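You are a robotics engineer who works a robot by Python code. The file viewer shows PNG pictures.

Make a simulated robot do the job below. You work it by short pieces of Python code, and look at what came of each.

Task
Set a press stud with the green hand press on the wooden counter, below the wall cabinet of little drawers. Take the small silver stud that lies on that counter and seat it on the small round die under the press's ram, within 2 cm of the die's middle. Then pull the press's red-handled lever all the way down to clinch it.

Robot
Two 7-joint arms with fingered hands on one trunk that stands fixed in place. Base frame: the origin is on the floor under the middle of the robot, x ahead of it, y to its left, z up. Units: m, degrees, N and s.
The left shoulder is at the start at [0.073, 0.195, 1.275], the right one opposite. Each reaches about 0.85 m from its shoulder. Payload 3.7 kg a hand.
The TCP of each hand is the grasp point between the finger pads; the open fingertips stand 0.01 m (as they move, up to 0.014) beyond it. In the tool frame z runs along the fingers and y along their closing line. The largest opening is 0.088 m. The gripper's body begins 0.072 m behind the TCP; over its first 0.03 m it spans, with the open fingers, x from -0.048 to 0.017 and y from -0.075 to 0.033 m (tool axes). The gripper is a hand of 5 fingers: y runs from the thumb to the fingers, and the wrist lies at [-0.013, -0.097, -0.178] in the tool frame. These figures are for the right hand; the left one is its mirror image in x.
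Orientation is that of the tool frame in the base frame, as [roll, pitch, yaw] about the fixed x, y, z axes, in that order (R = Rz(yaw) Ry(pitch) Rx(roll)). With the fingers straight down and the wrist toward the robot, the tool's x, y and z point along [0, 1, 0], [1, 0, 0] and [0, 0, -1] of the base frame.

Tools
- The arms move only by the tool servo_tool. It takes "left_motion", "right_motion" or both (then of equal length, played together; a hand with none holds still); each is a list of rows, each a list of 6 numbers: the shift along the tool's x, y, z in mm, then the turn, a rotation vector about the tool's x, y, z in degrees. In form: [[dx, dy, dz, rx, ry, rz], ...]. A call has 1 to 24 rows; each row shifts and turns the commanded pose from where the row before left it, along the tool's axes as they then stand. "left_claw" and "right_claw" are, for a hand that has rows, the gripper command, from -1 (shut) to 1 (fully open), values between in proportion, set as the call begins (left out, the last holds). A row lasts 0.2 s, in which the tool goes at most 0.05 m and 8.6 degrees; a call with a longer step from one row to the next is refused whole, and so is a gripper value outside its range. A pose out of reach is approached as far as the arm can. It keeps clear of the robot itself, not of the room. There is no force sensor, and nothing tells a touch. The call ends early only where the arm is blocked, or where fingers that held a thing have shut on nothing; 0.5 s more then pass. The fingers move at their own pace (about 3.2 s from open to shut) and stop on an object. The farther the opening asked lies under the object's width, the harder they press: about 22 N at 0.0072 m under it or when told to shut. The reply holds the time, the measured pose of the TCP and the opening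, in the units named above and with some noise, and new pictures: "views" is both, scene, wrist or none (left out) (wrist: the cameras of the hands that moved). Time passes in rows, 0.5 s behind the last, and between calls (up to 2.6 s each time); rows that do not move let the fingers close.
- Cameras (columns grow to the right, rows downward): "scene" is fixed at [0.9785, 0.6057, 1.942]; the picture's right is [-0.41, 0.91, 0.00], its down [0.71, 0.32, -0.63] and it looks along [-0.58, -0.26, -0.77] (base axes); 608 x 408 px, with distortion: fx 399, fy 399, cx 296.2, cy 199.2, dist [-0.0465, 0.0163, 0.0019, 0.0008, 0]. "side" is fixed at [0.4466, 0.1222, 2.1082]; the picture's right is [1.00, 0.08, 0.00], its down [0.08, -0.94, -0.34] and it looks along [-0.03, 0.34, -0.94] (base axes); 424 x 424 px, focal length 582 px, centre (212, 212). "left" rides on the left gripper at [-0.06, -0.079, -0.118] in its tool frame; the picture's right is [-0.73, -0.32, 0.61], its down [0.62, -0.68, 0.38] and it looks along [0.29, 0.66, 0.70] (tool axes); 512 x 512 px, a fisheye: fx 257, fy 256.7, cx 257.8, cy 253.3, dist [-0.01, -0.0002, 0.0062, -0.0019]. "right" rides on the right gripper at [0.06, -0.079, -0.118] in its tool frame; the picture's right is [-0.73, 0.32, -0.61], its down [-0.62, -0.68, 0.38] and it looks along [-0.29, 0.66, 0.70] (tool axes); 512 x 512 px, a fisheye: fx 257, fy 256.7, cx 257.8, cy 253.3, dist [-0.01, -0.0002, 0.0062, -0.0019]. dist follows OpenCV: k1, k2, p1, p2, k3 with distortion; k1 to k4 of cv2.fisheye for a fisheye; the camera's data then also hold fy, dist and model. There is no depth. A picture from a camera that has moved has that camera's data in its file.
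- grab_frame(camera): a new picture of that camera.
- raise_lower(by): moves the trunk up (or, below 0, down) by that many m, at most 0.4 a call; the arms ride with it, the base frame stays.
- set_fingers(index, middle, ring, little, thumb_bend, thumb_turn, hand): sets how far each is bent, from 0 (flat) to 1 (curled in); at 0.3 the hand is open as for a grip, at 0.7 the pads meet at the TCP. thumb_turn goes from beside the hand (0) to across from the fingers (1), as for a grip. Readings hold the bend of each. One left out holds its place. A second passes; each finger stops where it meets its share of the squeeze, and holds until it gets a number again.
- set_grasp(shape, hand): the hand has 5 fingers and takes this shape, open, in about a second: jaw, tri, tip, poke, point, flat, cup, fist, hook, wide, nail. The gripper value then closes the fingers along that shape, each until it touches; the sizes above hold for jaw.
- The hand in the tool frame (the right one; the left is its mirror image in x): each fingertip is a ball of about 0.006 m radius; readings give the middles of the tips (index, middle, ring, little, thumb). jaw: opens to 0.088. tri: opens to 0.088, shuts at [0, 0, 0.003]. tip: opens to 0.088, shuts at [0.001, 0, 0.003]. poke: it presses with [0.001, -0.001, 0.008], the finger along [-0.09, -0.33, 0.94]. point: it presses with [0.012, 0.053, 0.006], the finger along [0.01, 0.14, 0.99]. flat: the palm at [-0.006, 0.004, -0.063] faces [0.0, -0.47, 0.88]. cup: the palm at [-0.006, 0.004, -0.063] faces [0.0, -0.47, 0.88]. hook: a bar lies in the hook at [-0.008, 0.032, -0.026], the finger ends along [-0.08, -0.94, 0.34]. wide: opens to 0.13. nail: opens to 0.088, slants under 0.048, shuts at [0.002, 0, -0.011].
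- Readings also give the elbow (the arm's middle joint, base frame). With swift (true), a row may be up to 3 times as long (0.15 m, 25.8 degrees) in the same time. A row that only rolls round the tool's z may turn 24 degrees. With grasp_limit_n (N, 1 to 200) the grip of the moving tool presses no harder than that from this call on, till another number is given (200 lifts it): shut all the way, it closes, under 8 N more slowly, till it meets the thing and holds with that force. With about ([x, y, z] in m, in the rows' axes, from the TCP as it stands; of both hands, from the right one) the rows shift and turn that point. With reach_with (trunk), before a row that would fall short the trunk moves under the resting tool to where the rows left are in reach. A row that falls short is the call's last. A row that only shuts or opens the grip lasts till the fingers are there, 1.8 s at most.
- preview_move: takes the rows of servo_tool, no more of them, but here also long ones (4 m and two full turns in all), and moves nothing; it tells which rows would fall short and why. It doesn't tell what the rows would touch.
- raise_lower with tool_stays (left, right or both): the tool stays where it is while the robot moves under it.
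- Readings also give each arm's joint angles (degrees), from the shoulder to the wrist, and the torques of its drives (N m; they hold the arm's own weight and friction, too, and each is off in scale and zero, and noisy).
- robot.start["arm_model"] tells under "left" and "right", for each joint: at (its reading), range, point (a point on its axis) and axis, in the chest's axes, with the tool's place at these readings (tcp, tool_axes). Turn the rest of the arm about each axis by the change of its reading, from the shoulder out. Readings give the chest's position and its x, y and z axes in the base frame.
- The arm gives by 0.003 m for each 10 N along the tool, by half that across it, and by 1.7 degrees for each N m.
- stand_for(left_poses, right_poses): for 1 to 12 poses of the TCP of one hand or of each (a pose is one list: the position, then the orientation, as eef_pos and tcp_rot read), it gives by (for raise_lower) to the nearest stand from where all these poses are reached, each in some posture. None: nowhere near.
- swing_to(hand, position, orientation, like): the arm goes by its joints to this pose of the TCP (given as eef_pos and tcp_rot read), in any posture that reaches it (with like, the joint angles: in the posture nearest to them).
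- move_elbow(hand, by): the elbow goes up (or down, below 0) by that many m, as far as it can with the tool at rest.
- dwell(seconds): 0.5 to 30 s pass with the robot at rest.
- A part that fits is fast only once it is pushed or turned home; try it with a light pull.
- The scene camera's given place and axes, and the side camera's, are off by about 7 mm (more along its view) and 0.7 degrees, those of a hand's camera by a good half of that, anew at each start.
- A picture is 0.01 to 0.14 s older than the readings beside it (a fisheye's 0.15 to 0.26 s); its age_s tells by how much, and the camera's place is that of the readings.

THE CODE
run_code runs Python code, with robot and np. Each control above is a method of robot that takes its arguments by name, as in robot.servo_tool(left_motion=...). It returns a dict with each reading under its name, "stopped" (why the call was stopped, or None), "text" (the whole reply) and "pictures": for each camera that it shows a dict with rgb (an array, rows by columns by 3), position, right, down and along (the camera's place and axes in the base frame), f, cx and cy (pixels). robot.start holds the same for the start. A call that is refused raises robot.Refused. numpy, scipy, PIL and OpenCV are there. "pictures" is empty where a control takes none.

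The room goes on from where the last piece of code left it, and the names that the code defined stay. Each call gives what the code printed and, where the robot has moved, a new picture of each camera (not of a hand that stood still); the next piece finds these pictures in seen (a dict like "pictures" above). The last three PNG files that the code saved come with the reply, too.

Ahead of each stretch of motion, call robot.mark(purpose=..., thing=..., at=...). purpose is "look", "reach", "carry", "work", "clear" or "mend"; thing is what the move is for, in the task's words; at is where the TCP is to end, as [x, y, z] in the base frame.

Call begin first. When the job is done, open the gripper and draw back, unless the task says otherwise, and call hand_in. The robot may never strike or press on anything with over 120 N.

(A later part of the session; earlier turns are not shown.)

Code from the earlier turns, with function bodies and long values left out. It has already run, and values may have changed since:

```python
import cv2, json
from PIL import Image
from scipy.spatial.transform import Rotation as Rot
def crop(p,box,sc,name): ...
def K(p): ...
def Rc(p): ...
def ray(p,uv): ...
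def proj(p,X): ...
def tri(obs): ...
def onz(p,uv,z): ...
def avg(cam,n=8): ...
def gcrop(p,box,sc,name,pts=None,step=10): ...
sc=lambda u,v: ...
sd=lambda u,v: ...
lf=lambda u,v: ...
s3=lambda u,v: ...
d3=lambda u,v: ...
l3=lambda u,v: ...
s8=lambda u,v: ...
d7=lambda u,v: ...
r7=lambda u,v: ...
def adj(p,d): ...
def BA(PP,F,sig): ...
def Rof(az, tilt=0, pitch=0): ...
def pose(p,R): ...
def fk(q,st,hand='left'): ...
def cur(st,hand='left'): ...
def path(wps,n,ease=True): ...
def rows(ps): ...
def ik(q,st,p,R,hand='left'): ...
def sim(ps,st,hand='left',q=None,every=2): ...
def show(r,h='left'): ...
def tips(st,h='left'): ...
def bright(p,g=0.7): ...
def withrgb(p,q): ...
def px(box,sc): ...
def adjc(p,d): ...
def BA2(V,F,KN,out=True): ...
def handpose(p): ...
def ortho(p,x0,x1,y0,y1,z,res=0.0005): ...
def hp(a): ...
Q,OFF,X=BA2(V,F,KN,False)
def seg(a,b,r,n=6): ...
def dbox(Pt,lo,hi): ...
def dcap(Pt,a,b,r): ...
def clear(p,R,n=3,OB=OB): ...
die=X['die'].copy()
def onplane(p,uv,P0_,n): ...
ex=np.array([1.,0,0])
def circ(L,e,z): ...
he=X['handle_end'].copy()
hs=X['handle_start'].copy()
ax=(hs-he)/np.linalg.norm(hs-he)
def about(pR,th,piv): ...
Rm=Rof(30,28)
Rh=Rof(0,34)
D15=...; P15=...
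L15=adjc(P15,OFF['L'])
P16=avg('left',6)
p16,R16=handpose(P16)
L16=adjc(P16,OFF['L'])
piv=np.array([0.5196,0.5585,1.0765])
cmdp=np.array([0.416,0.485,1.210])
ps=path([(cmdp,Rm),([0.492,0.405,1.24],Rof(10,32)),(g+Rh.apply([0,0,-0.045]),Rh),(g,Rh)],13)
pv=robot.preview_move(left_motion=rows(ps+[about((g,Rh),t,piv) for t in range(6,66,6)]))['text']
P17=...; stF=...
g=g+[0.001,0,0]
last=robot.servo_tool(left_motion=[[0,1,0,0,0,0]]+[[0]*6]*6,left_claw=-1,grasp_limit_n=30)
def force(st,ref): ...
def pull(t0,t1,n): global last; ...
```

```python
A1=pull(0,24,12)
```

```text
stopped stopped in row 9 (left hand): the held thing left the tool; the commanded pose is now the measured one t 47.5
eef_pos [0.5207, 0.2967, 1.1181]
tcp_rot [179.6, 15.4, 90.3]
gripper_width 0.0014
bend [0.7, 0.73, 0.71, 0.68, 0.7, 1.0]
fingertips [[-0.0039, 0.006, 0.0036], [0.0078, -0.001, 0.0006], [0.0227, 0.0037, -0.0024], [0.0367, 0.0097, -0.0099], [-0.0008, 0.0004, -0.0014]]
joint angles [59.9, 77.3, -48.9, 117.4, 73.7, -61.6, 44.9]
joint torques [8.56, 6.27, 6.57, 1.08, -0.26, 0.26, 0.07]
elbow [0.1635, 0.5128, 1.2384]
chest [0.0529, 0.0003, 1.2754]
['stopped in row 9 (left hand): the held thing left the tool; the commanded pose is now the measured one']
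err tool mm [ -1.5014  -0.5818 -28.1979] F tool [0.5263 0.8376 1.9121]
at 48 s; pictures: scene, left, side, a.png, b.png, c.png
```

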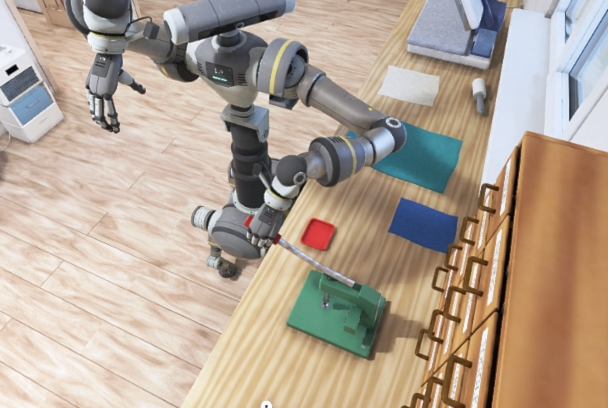

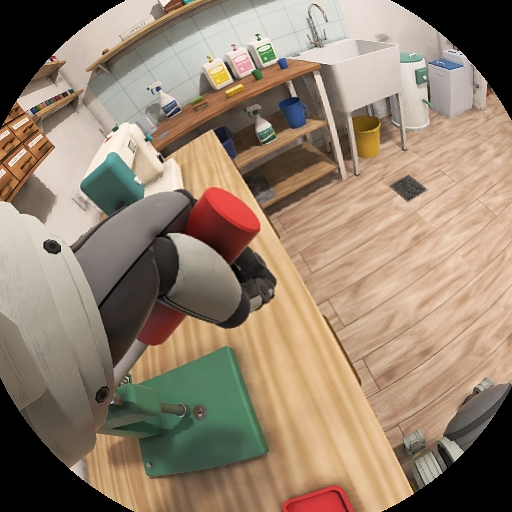

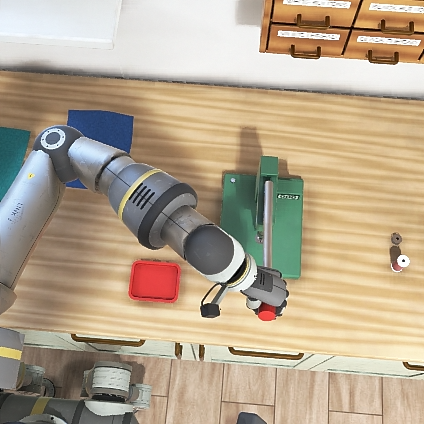

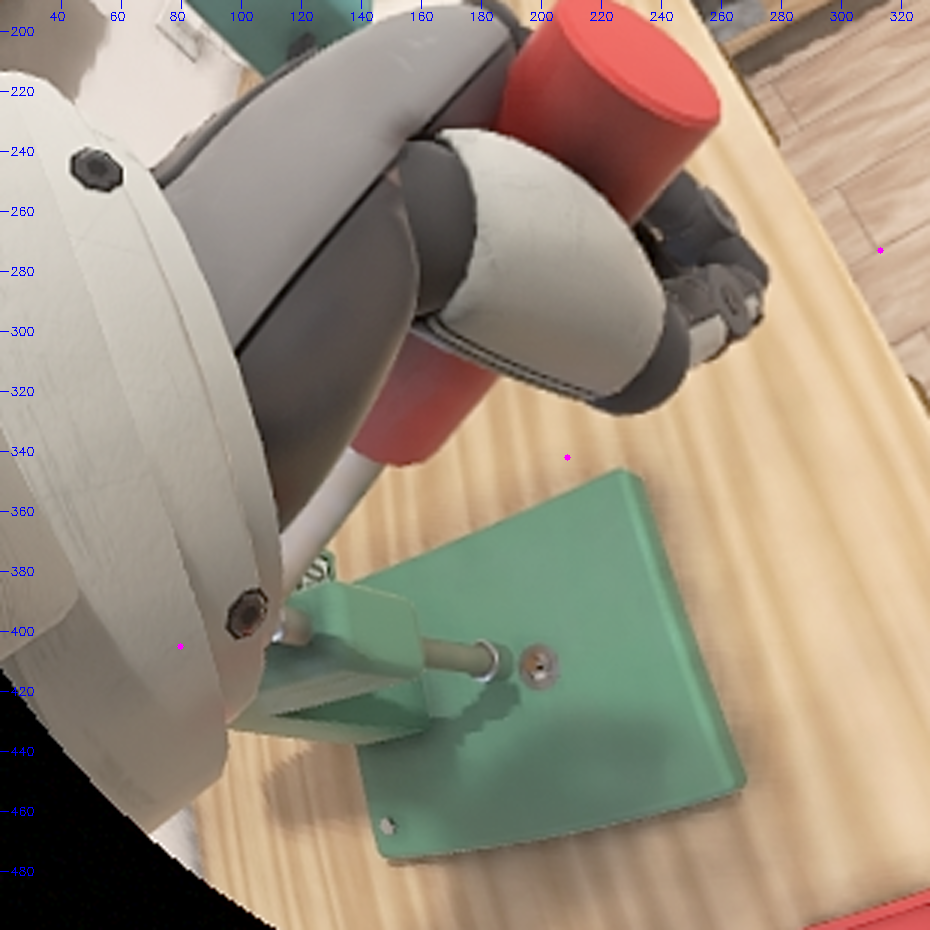

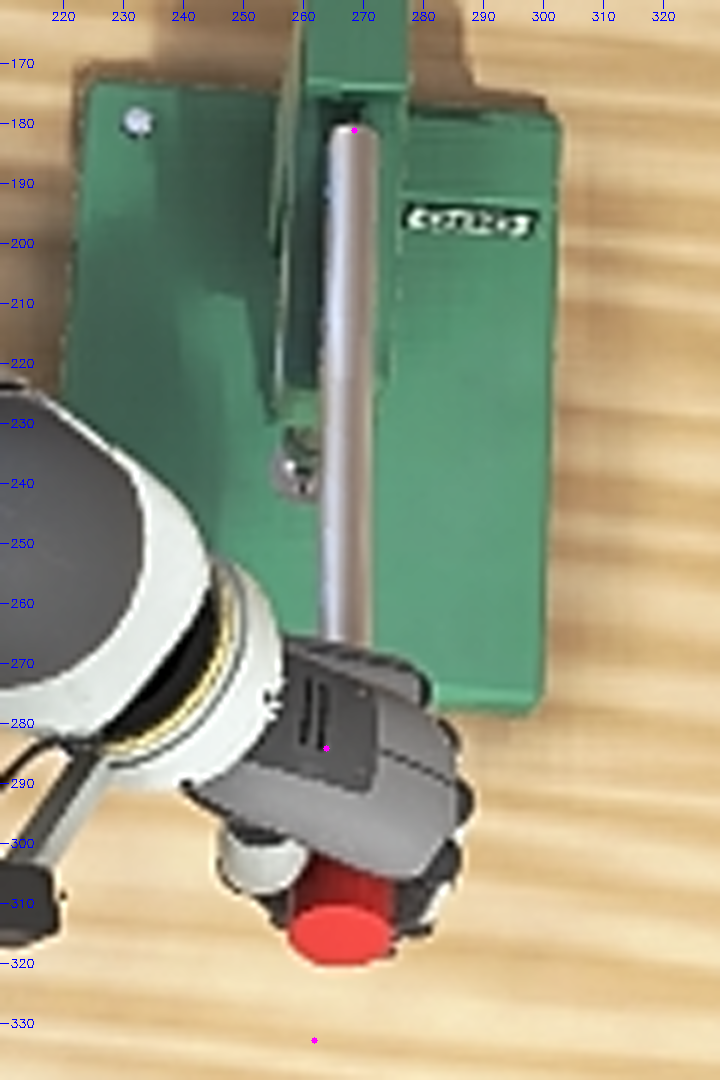

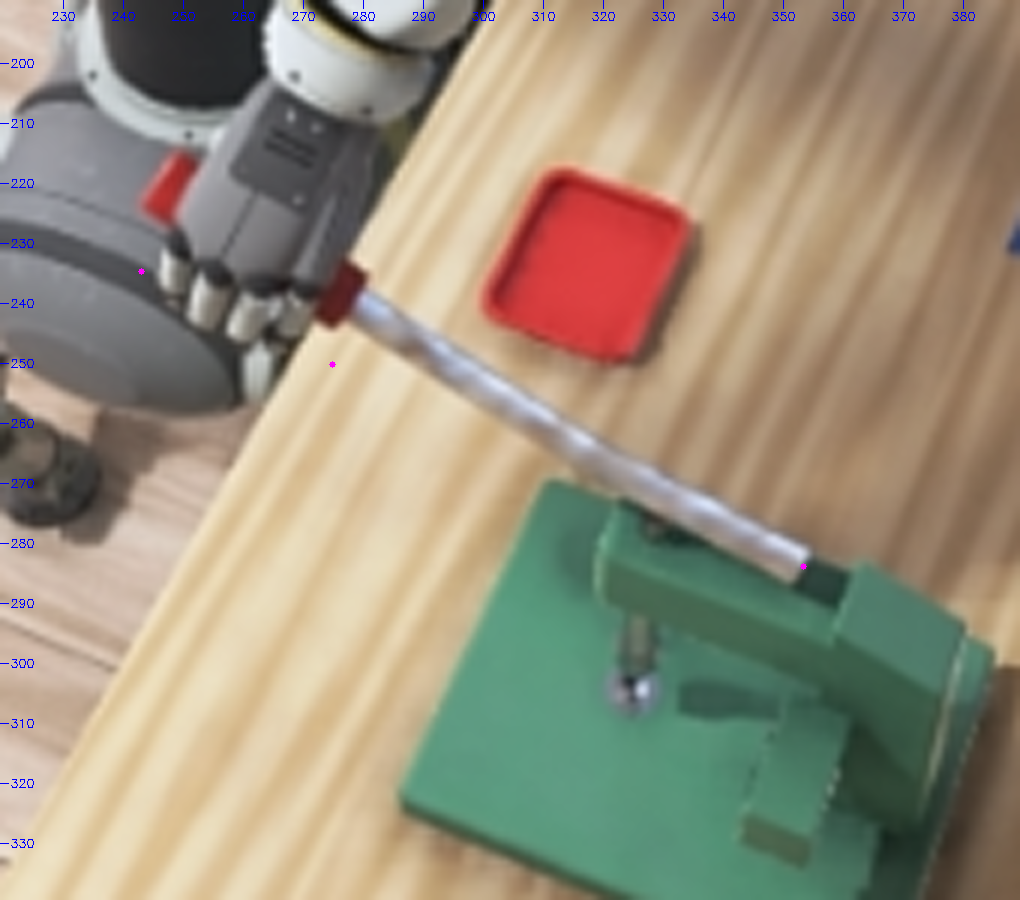

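```python
def ang(Xe):
    v=Xe-piv;v0=he-piv
    return np.degrees(np.arctan2(v0[2],-v0[1])-np.arctan2(v[2],-v[1])),np.linalg.norm(v[1:]),np.linalg.norm(v0[1:])
Pn,Dn,Sn=A1;Ln=adjc(Pn,OFF['L'])
Xe,res=tri([(Ln,(232,209.5)),(Q['side'],(266.3,315))]);print(Xe,res,ang(Xe))
gcrop(bright(P17),(120,385,220,455),10,'a.png',step=5,pts=proj(adjc(P17,OFF['L']),[[.5196,.496,z] for z in [.905,.93,.94,.95,.96]]))
gcrop(bright(Pn),(130,375,230,445),10,'b.png',step=5,pts=proj(Ln,[[.5196,.496,z] for z in [.905,.93,.94,.95,.96]]))
Rn_=avg('right',8)
gcrop(bright(Rn_),(0,140,90,260),8,'c.png',step=5)
print(onplane(L15,(278.7,226.5),piv,ex),onplane(L15,(279.3,235),piv,ex),onplane(L15,(284.3,259.3),piv,ex))
```

```text
[0.5197 0.282  1.1829] [array([ 0.6, -0.2]), array([ 0. , -0.2])] (np.float64(9.392481755177672), np.float64(0.2962183835162523), np.float64(0.29703005198499427))
[0.5196 0.4955 0.9621] [0.5196 0.4967 0.9495] [0.5196 0.4964 0.9082]
at 48 s; pictures: a.png, b.png, c.png
```

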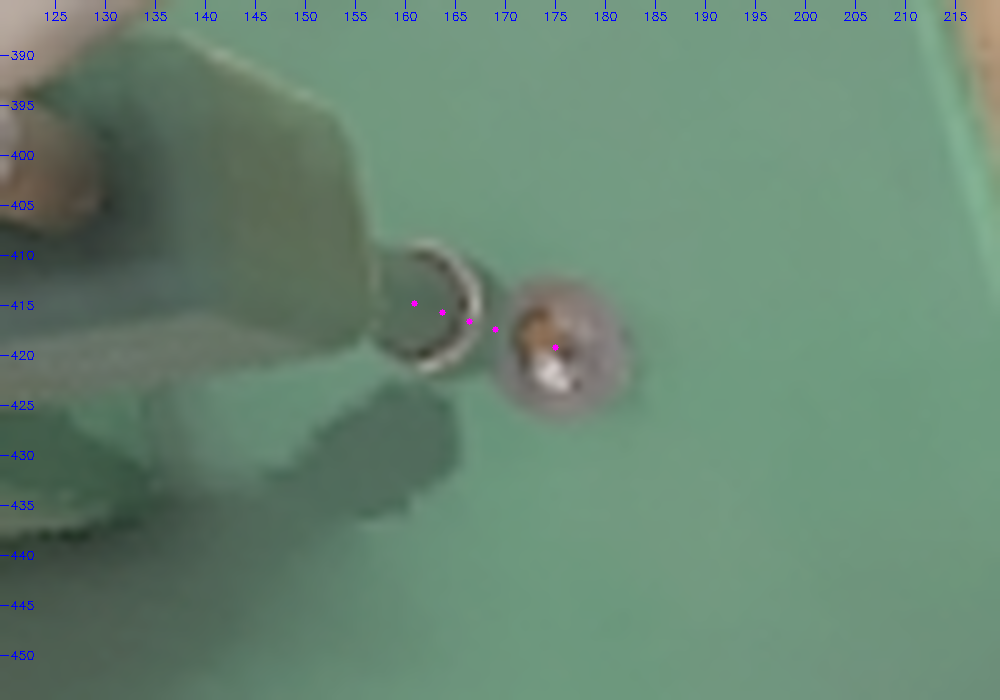

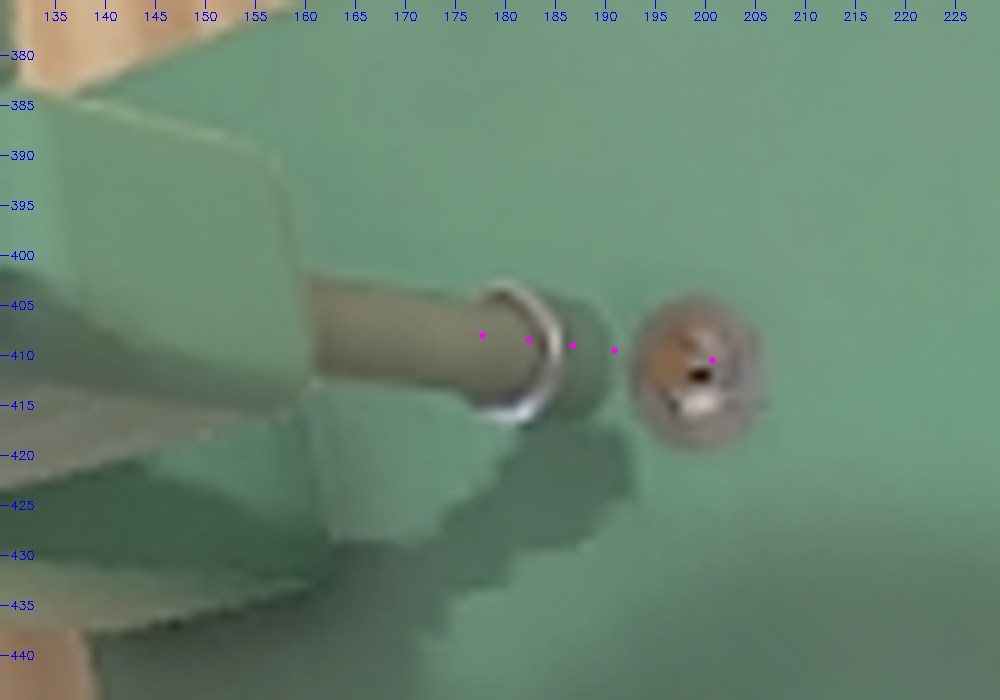

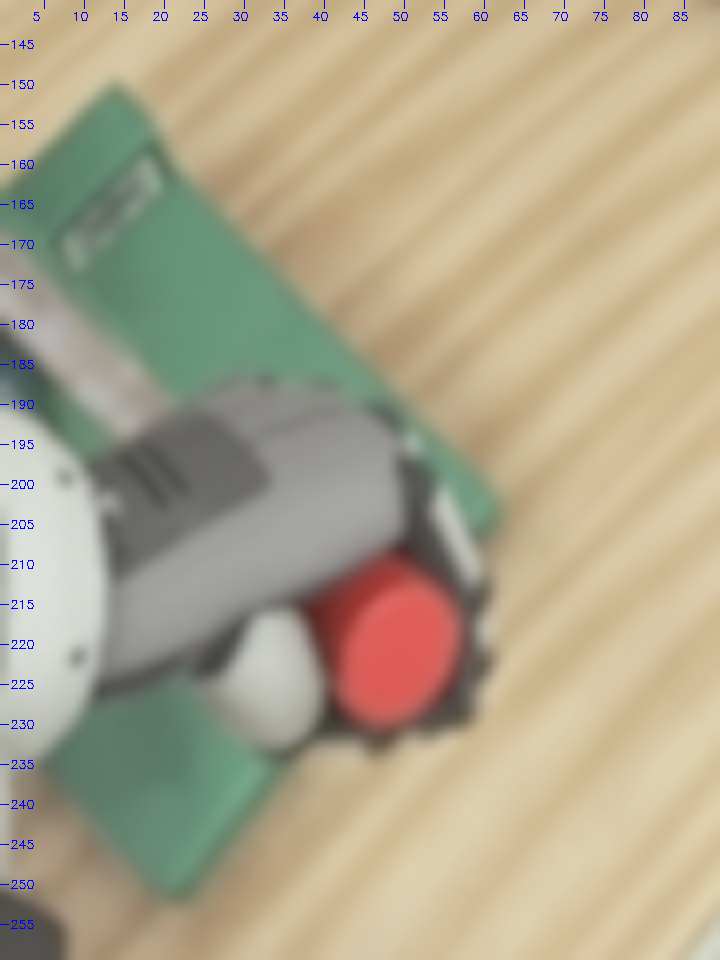

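```python
pc,Rc_=handpose(Pn);print(pc,Rc_.inv().apply(Xe-pc))
CP=np.array([-0.012,0,Rc_.inv().apply(Xe-pc)[2]+0.003])
c0=pc+Rc_.apply(CP);TH0=9.4
def lev(t):
    c,R=about((c0,Rc_),t-TH0,piv)
    R=Rot.from_euler('x',-7*np.clip((t-TH0)/22,0,1),degrees=True)*R
    return (c-R.apply(CP),R)
def pull(t0,t1,n,purpose='work'):
    global last
    u=np.linspace(0,1,n+1);u=0.5*u+0.5*(3*u**2-2*u**3)
    ps=[lev(t0+(t1-t0)*x) for x in u]
    robot.mark(purpose=purpose,thing="red-handled lever",at=ps[-1][0].tolist())
    last=robot.servo_tool(left_motion=rows(ps));show(last)
    Pn=avg('left',6);pn,Rn=handpose(Pn)
    print('err tool mm',ps[-1][1].inv().apply(pn-ps[-1][0])*1000,'F tool',Rn.inv().apply(force(last,stF)))
    Dn=avg('side',8);Sn=avg('scene',8)
    pts=[about((x,Rh),t1,piv)[0] for x in (he,hs,piv)]
    Ln=adjc(Pn,OFF['L']);u,v=proj(Ln,die)[0].astype(int)
    gcrop(bright(Pn),(u-90,v-60,u+40,v+40),8,'a.png',step=5,pts=proj(Ln,[[.5196,.496,z] for z in [.905,.92,.93,.94,.95]]))
    gcrop(Dn,(210,160,330,360),5,'b.png',pts=proj(Q['side'],pts))
    gcrop(Sn,(220,190,390,340),6,'c.png',pts=proj(Q['scene'],pts))
    print('he px',proj(Ln,pts[0]))
    return Pn,Dn,Sn
A2=pull(9.4,33,12)
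```

```text
[0.52   0.296  1.1194] [-0.0305  0.0002 -0.0574]
stopped None t 50.3
eef_pos [0.5209, 0.2942, 1.0111]
tcp_rot [179.3, -1.1, 89.9]
gripper_width 0.0012
bend [0.7, 0.73, 0.71, 0.7, 0.7, 1.0]
fingertips [[-0.0039, 0.006, 0.0036], [0.0078, -0.001, 0.0006], [0.0227, 0.0037, -0.0024], [0.0358, 0.0067, -0.0102], [-0.0008, 0.0004, -0.0014]]
joint angles [52.2, 70.4, -56.8, 119.4, 45.7, -65.0, 51.1]
joint torques [8.18, 6.68, 5.27, 0.88, -0.23, -0.43, 0.31]
elbow [0.1826, 0.5026, 1.1968]
chest [0.0531, -0.0001, 1.2754]
[]
err tool mm [-2.8223  1.2329 -3.1185] F tool [ 1.5833 -1.6518  2.1765]
he px [[238.6749 219.5819]]
at 50 s; pictures: scene, left, side, a.png, b.png, c.png
```

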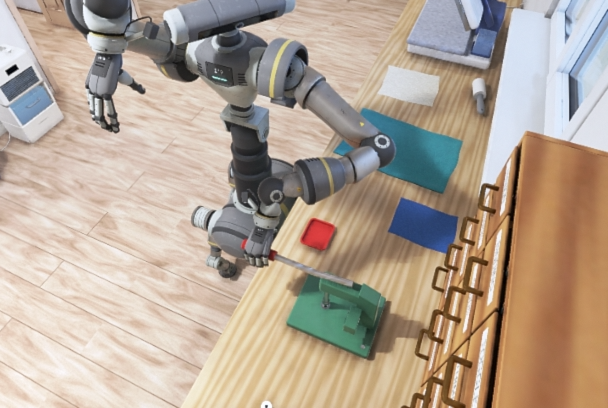

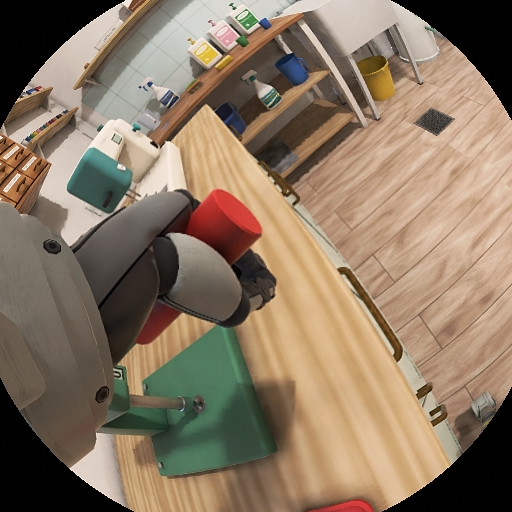

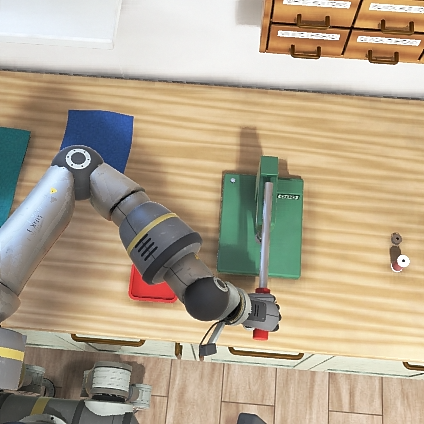

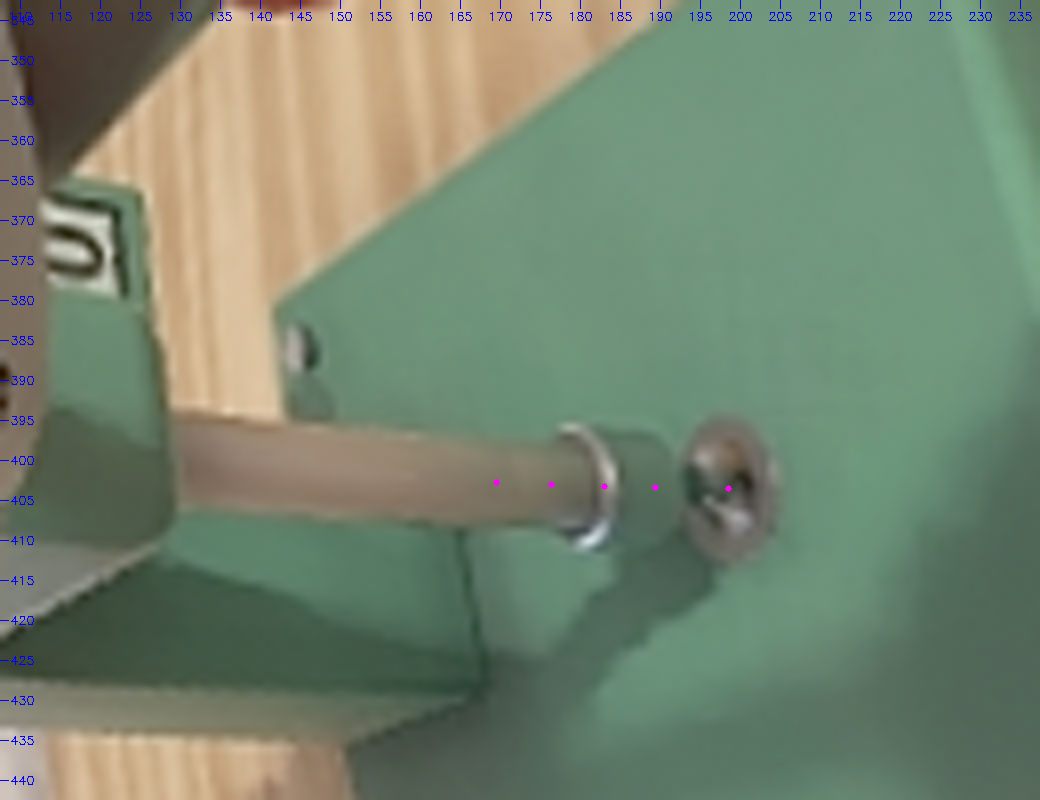

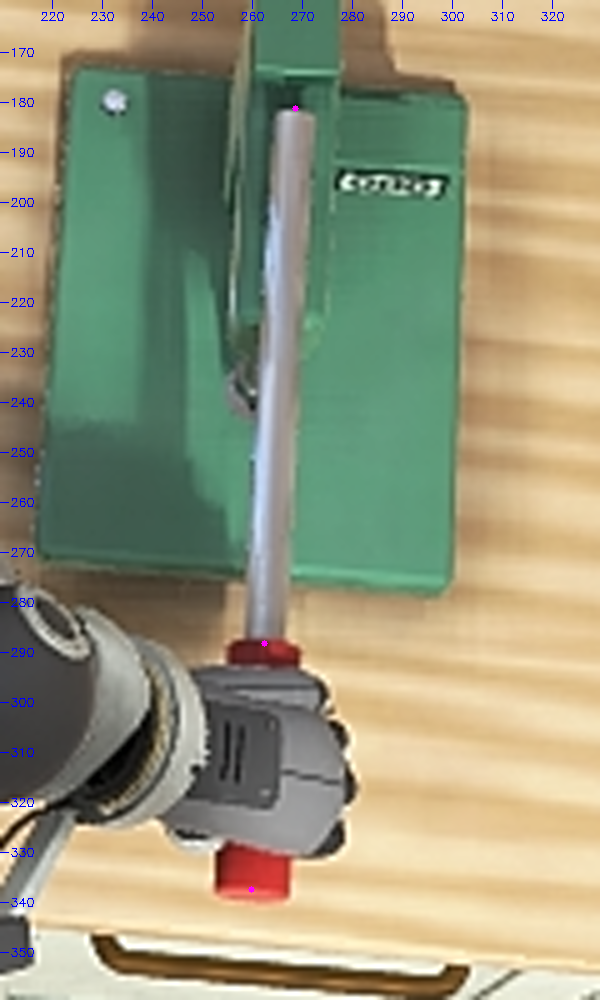

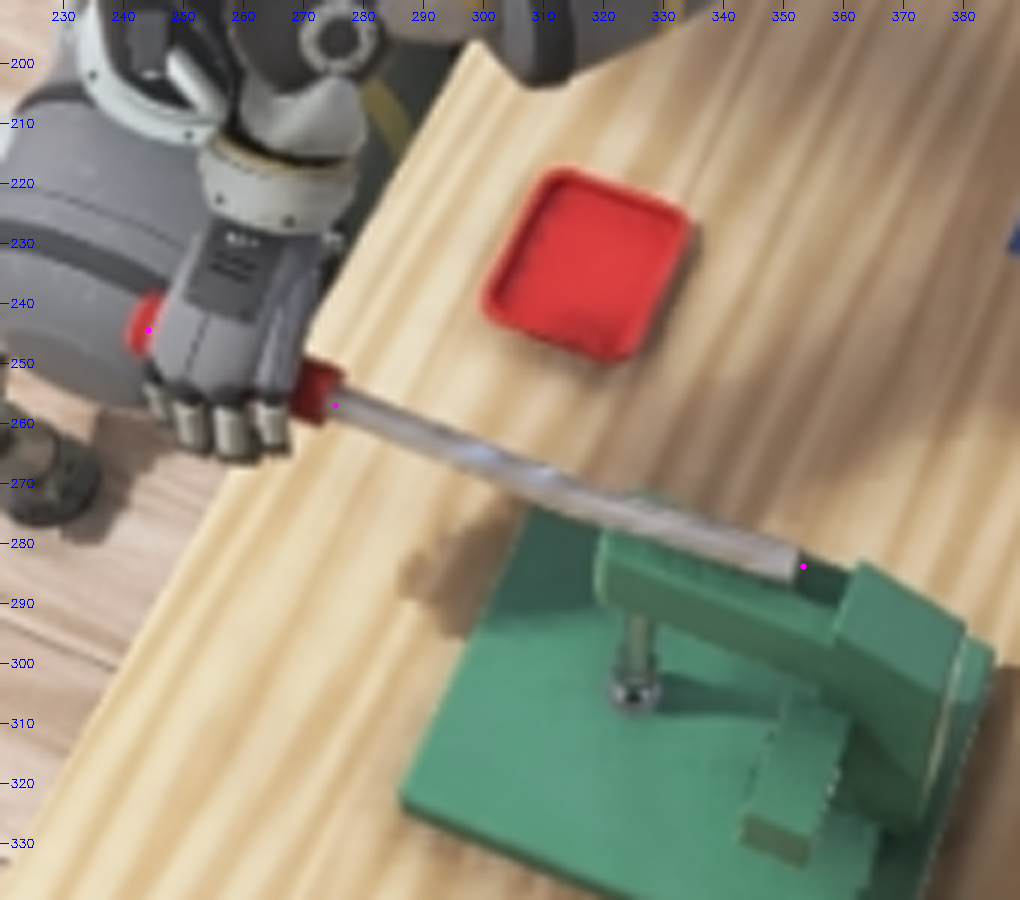

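```python
A3=pull(33,47,8)
```

```text
stopped None t 52.3
eef_pos [0.5222, 0.3132, 0.9565]
tcp_rot [178.7, -14.8, 89.5]
gripper_width 0.0012
bend [0.7, 0.73, 0.71, 0.71, 0.7, 1.0]
fingertips [[-0.0039, 0.006, 0.0036], [0.0078, -0.001, 0.0006], [0.0227, 0.0037, -0.0024], [0.0358, 0.0067, -0.0102], [-0.0008, 0.0004, -0.0014]]
joint angles [48.4, 65.9, -61.8, 116.5, 29.2, -69.6, 50.5]
joint torques [2.73, 8.31, 0.81, -1.73, 0.28, -1.02, 0.06]
elbow [0.1969, 0.4922, 1.1678]
chest [0.052, -0.0006, 1.2764]
[]
err tool mm [ -1.9183   1.0364 -10.5873] F tool [ 1.7039 -1.676  13.5757]
he px [[251.3566 224.8613]]
at 52 s; pictures: scene, left, side, a.png, b.png, c.png
```

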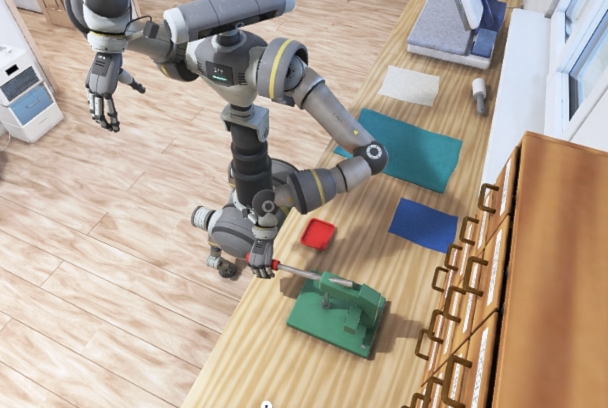

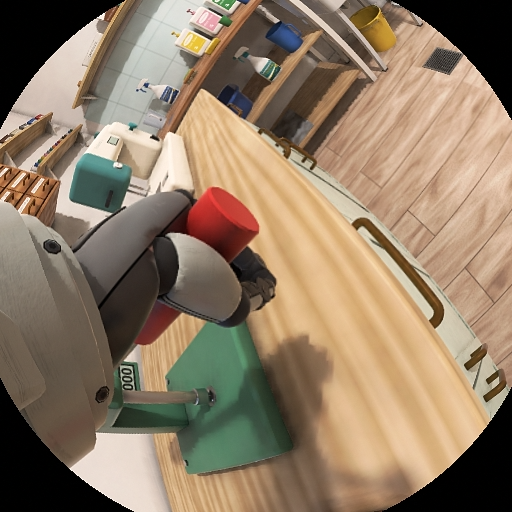

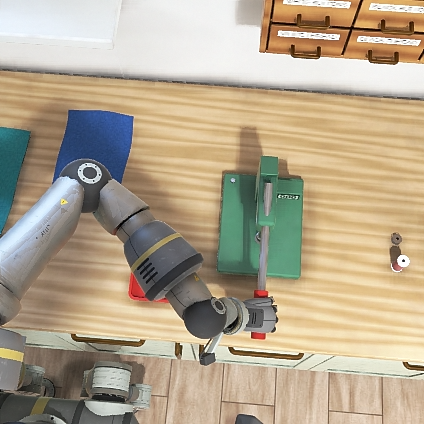

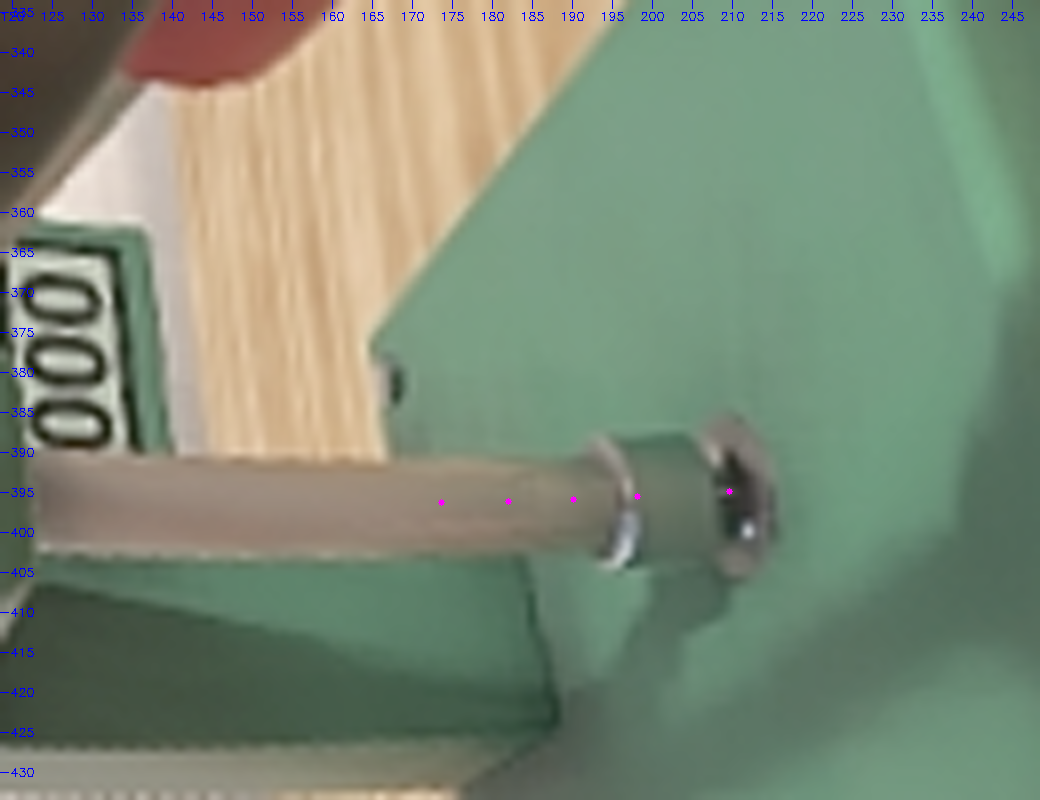

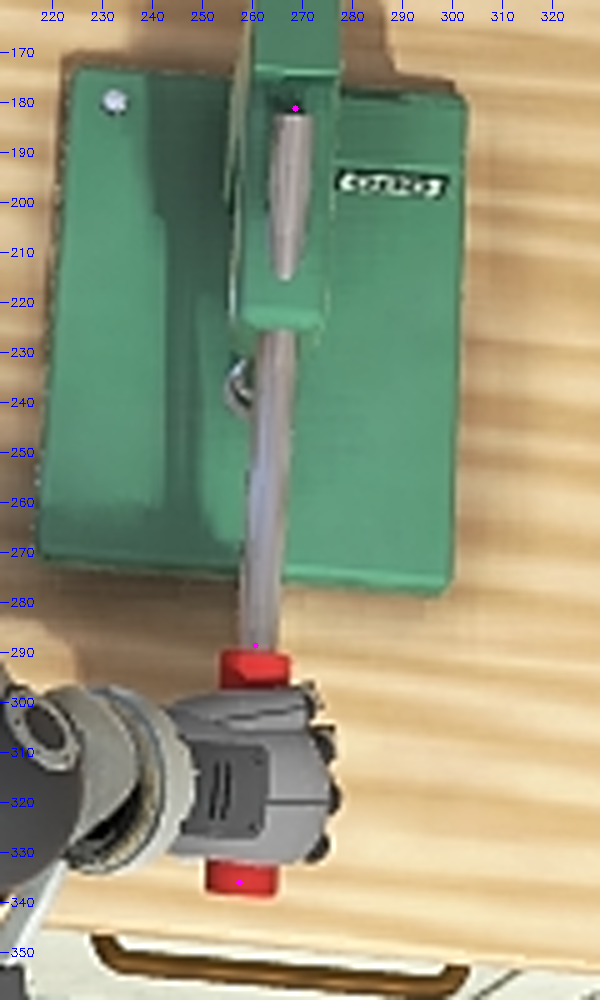

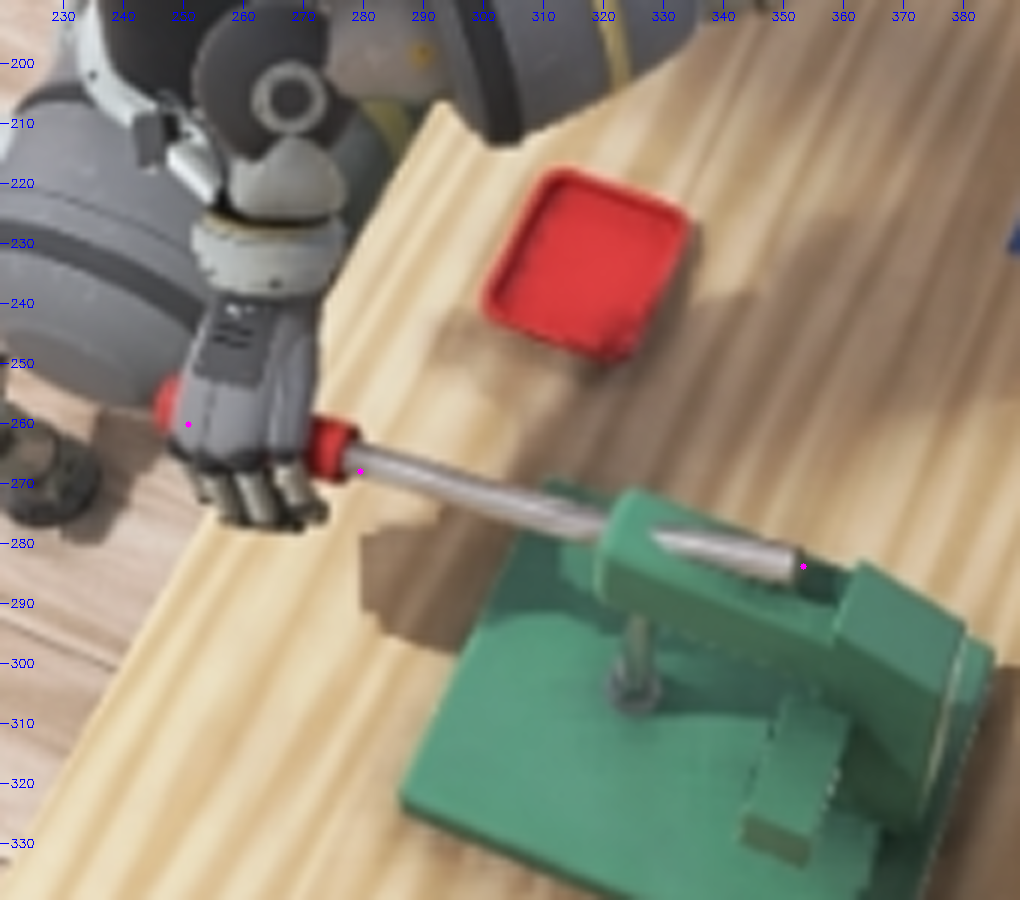

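```python
A4=pull(47,51,4)
```

```text
stopped None t 53.5
eef_pos [0.5234, 0.319, 0.9542]
tcp_rot [177.9, -17.6, 89.9]
gripper_width 0.0015
bend [0.7, 0.73, 0.71, 0.71, 0.7, 1.0]
fingertips [[-0.0039, 0.006, 0.0036], [0.0078, -0.001, 0.0006], [0.0227, 0.0037, -0.0024], [0.0358, 0.0067, -0.0102], [-0.0008, 0.0004, -0.0014]]
joint angles [49.4, 65.4, -64.1, 116.0, 26.1, -70.3, 51.2]
joint torques [-7.44, 9.1, -7.52, -6.57, 1.86, -2.27, -0.42]
elbow [0.1976, 0.4837, 1.1675]
chest [0.0499, -0.0031, 1.2761]
[]
err tool mm [ -2.458    3.9754 -25.7937] F tool [-0.3767 -1.4666 37.0681]
he px [[273.8355 243.6224]]
at 54 s; pictures: scene, left, side, a.png, b.png, c.png
```

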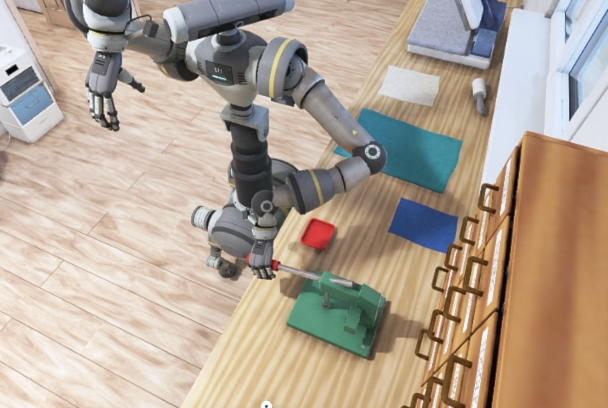

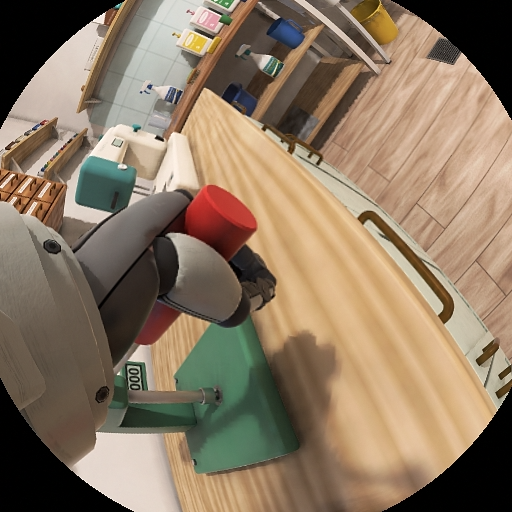

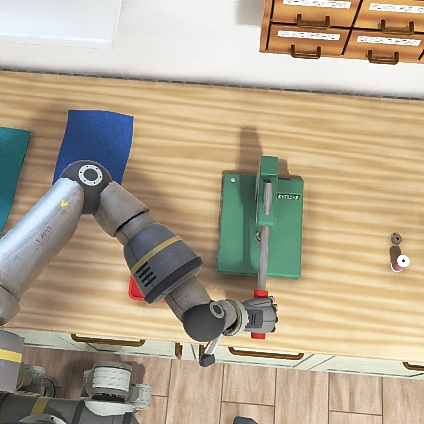

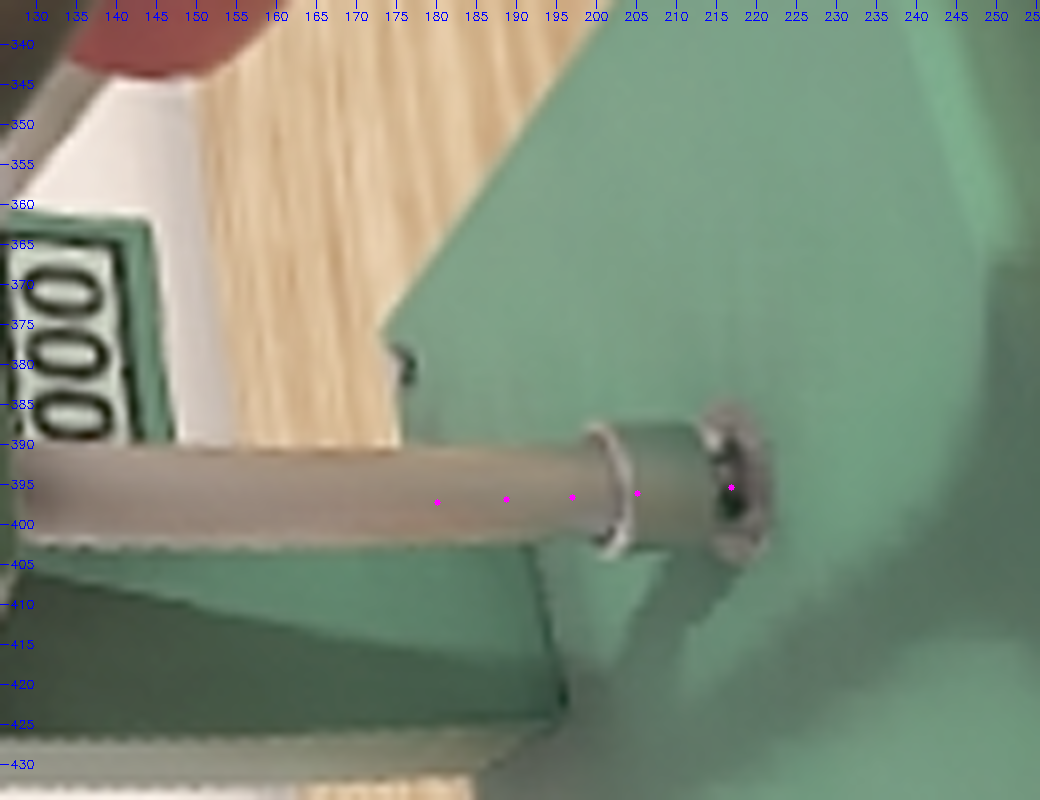

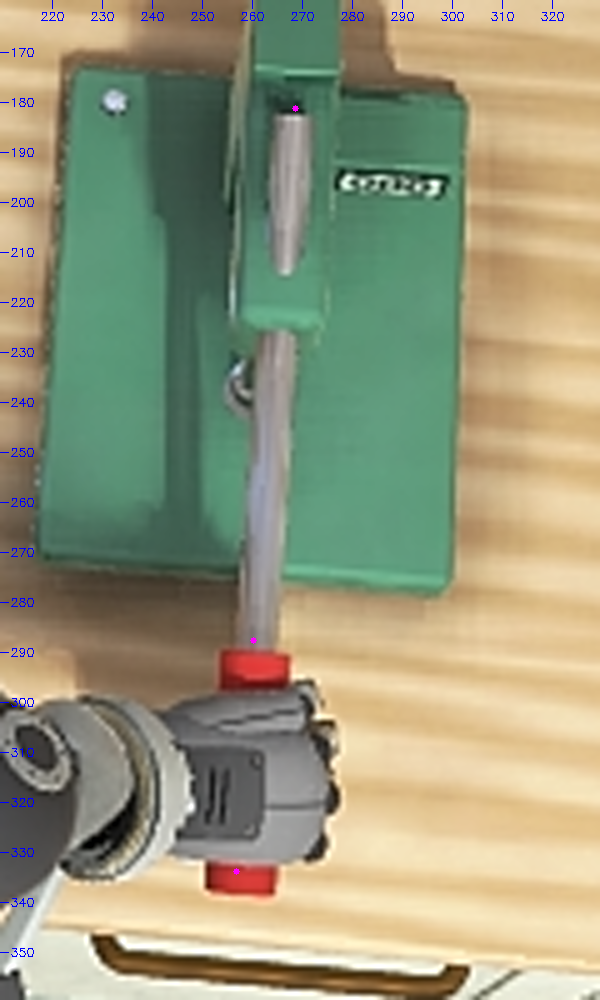

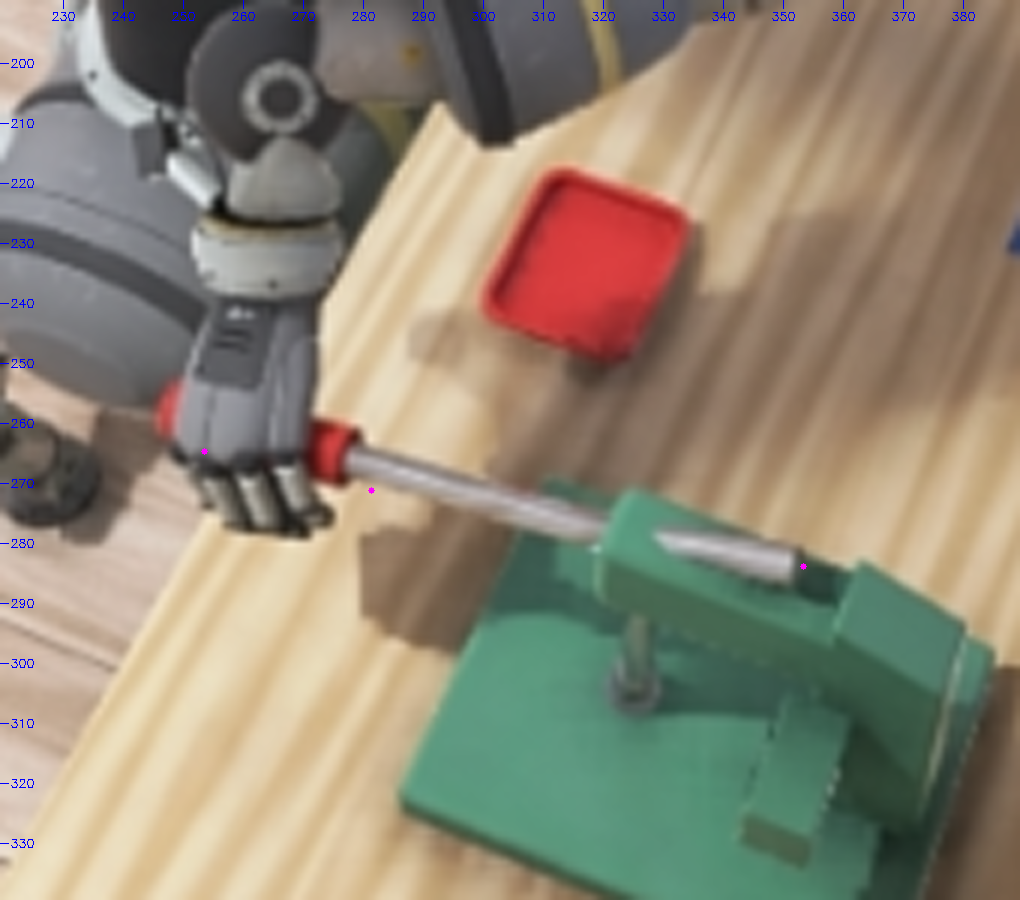

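```python
PB=avg('left',16)
gcrop(bright(PB,.6),(190,375,235,415),22,'a.png',step=5)
Image.fromarray(np.rot90(cv2.resize(bright(PB,.7)['rgb'][340:450,105:245],None,fx=7,fy=7,interpolation=cv2.INTER_LANCZOS4),-1).copy()).save('b.png')
for A,uv,uv2 in [(A3,(231,208.5),(257.7,337)),(A4,(229.5,206.5),(257.6,337))]:
    Ln=adjc(A[0],OFF['L']);Xe=onplane(Ln,uv,piv,ex);print(Xe,ang(Xe))
Image.fromarray(np.vstack([cv2.resize(D['rgb'][188:205,272:304],None,fx=20,fy=20,interpolation=cv2.INTER_CUBIC) for D in (D15,A4[1])])).save('c.png')
```

```text
[0.5196 0.2698 1.0051] (np.float64(44.33781881075136), np.float64(0.29736578925601), np.float64(0.29703005198499427))
[0.5196 0.2694 1.0025] (np.float64(44.79433688204217), np.float64(0.29841593438959874), np.float64(0.29703005198499427))
at 54 s; pictures: a.png, b.png, c.png
```

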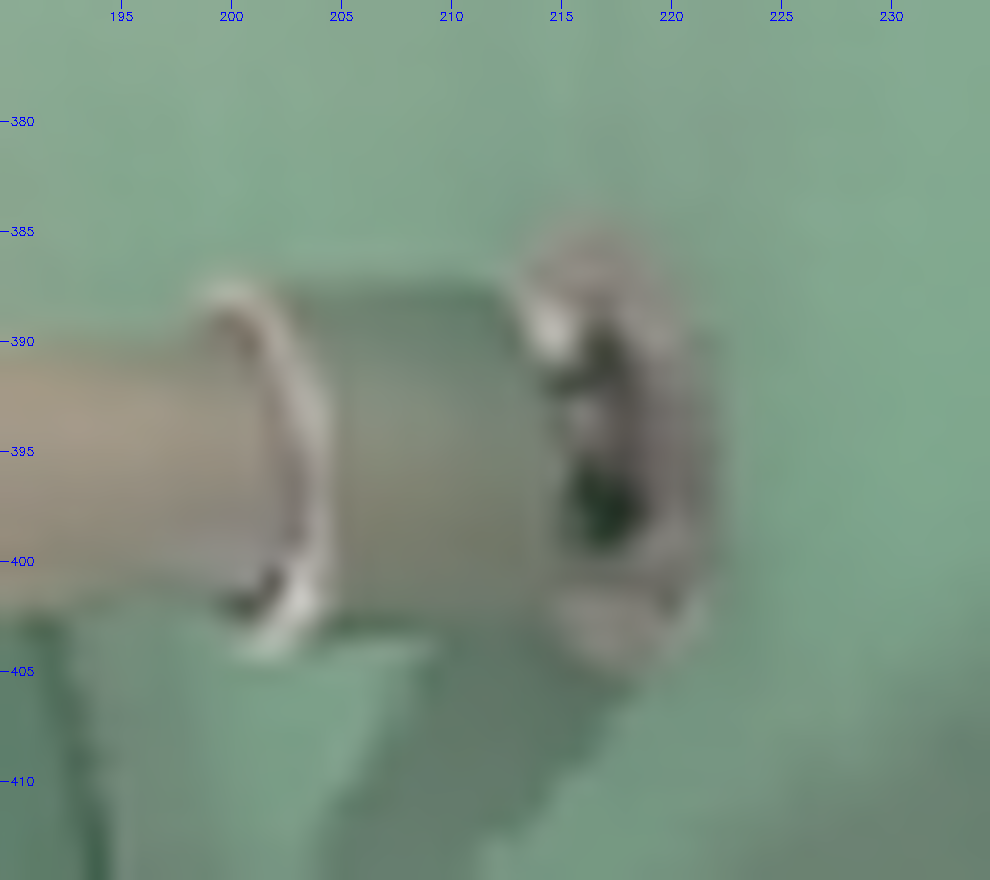

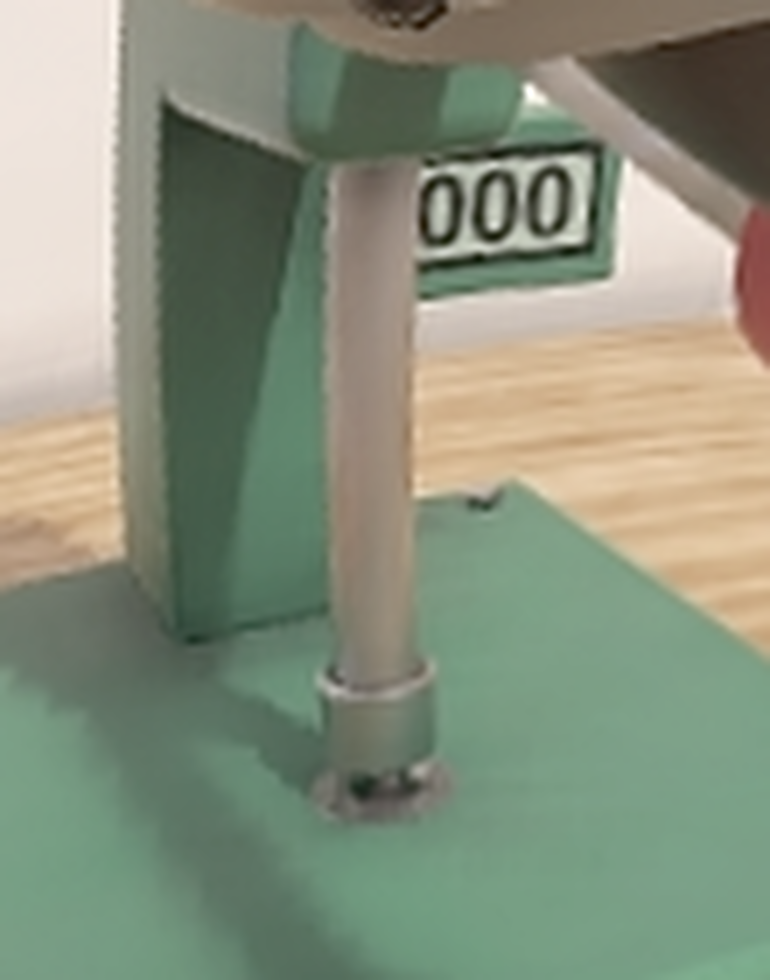

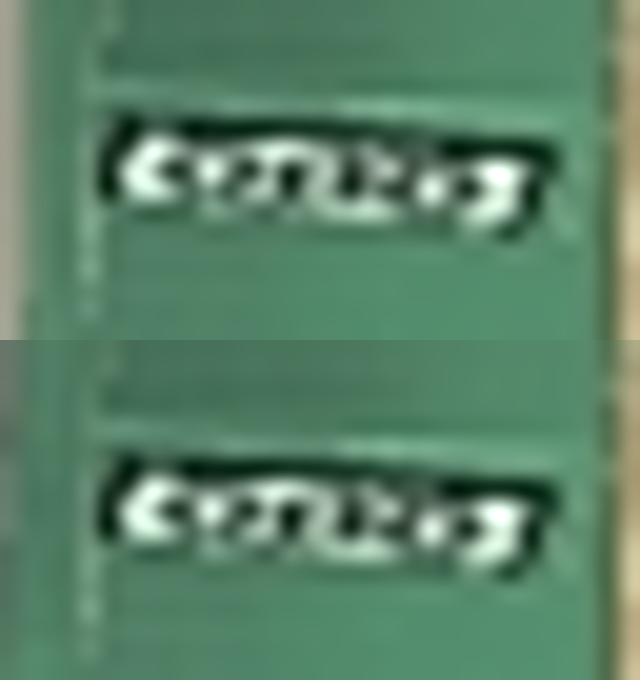

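```python
A5=pull(51,38,7)
```

```text
stopped None t 55.3
eef_pos [0.5212, 0.2999, 0.9879]
tcp_rot [179.3, -6.5, 89.5]
gripper_width 0.0015
bend [0.7, 0.73, 0.71, 0.71, 0.7, 1.0]
fingertips [[-0.0039, 0.006, 0.0036], [0.0078, -0.001, 0.0006], [0.0227, 0.0037, -0.0024], [0.0358, 0.0067, -0.0102], [-0.0008, 0.0004, -0.0014]]
joint angles [51.1, 68.6, -59.3, 118.6, 39.4, -66.9, 51.0]
joint torques [7.57, 6.58, 4.74, 1.8, 0.15, -0.39, 0.17]
elbow [0.1891, 0.498, 1.1872]
chest [0.0535, 0.0001, 1.2759]
[]
err tool mm [-1.0236  1.6568 -3.5894] F tool [ 0.3879 -4.3812  1.1205]
he px [[241.8167 217.9926]]
at 55 s; pictures: scene, right, left, side, a.png, b.png, c.png
```

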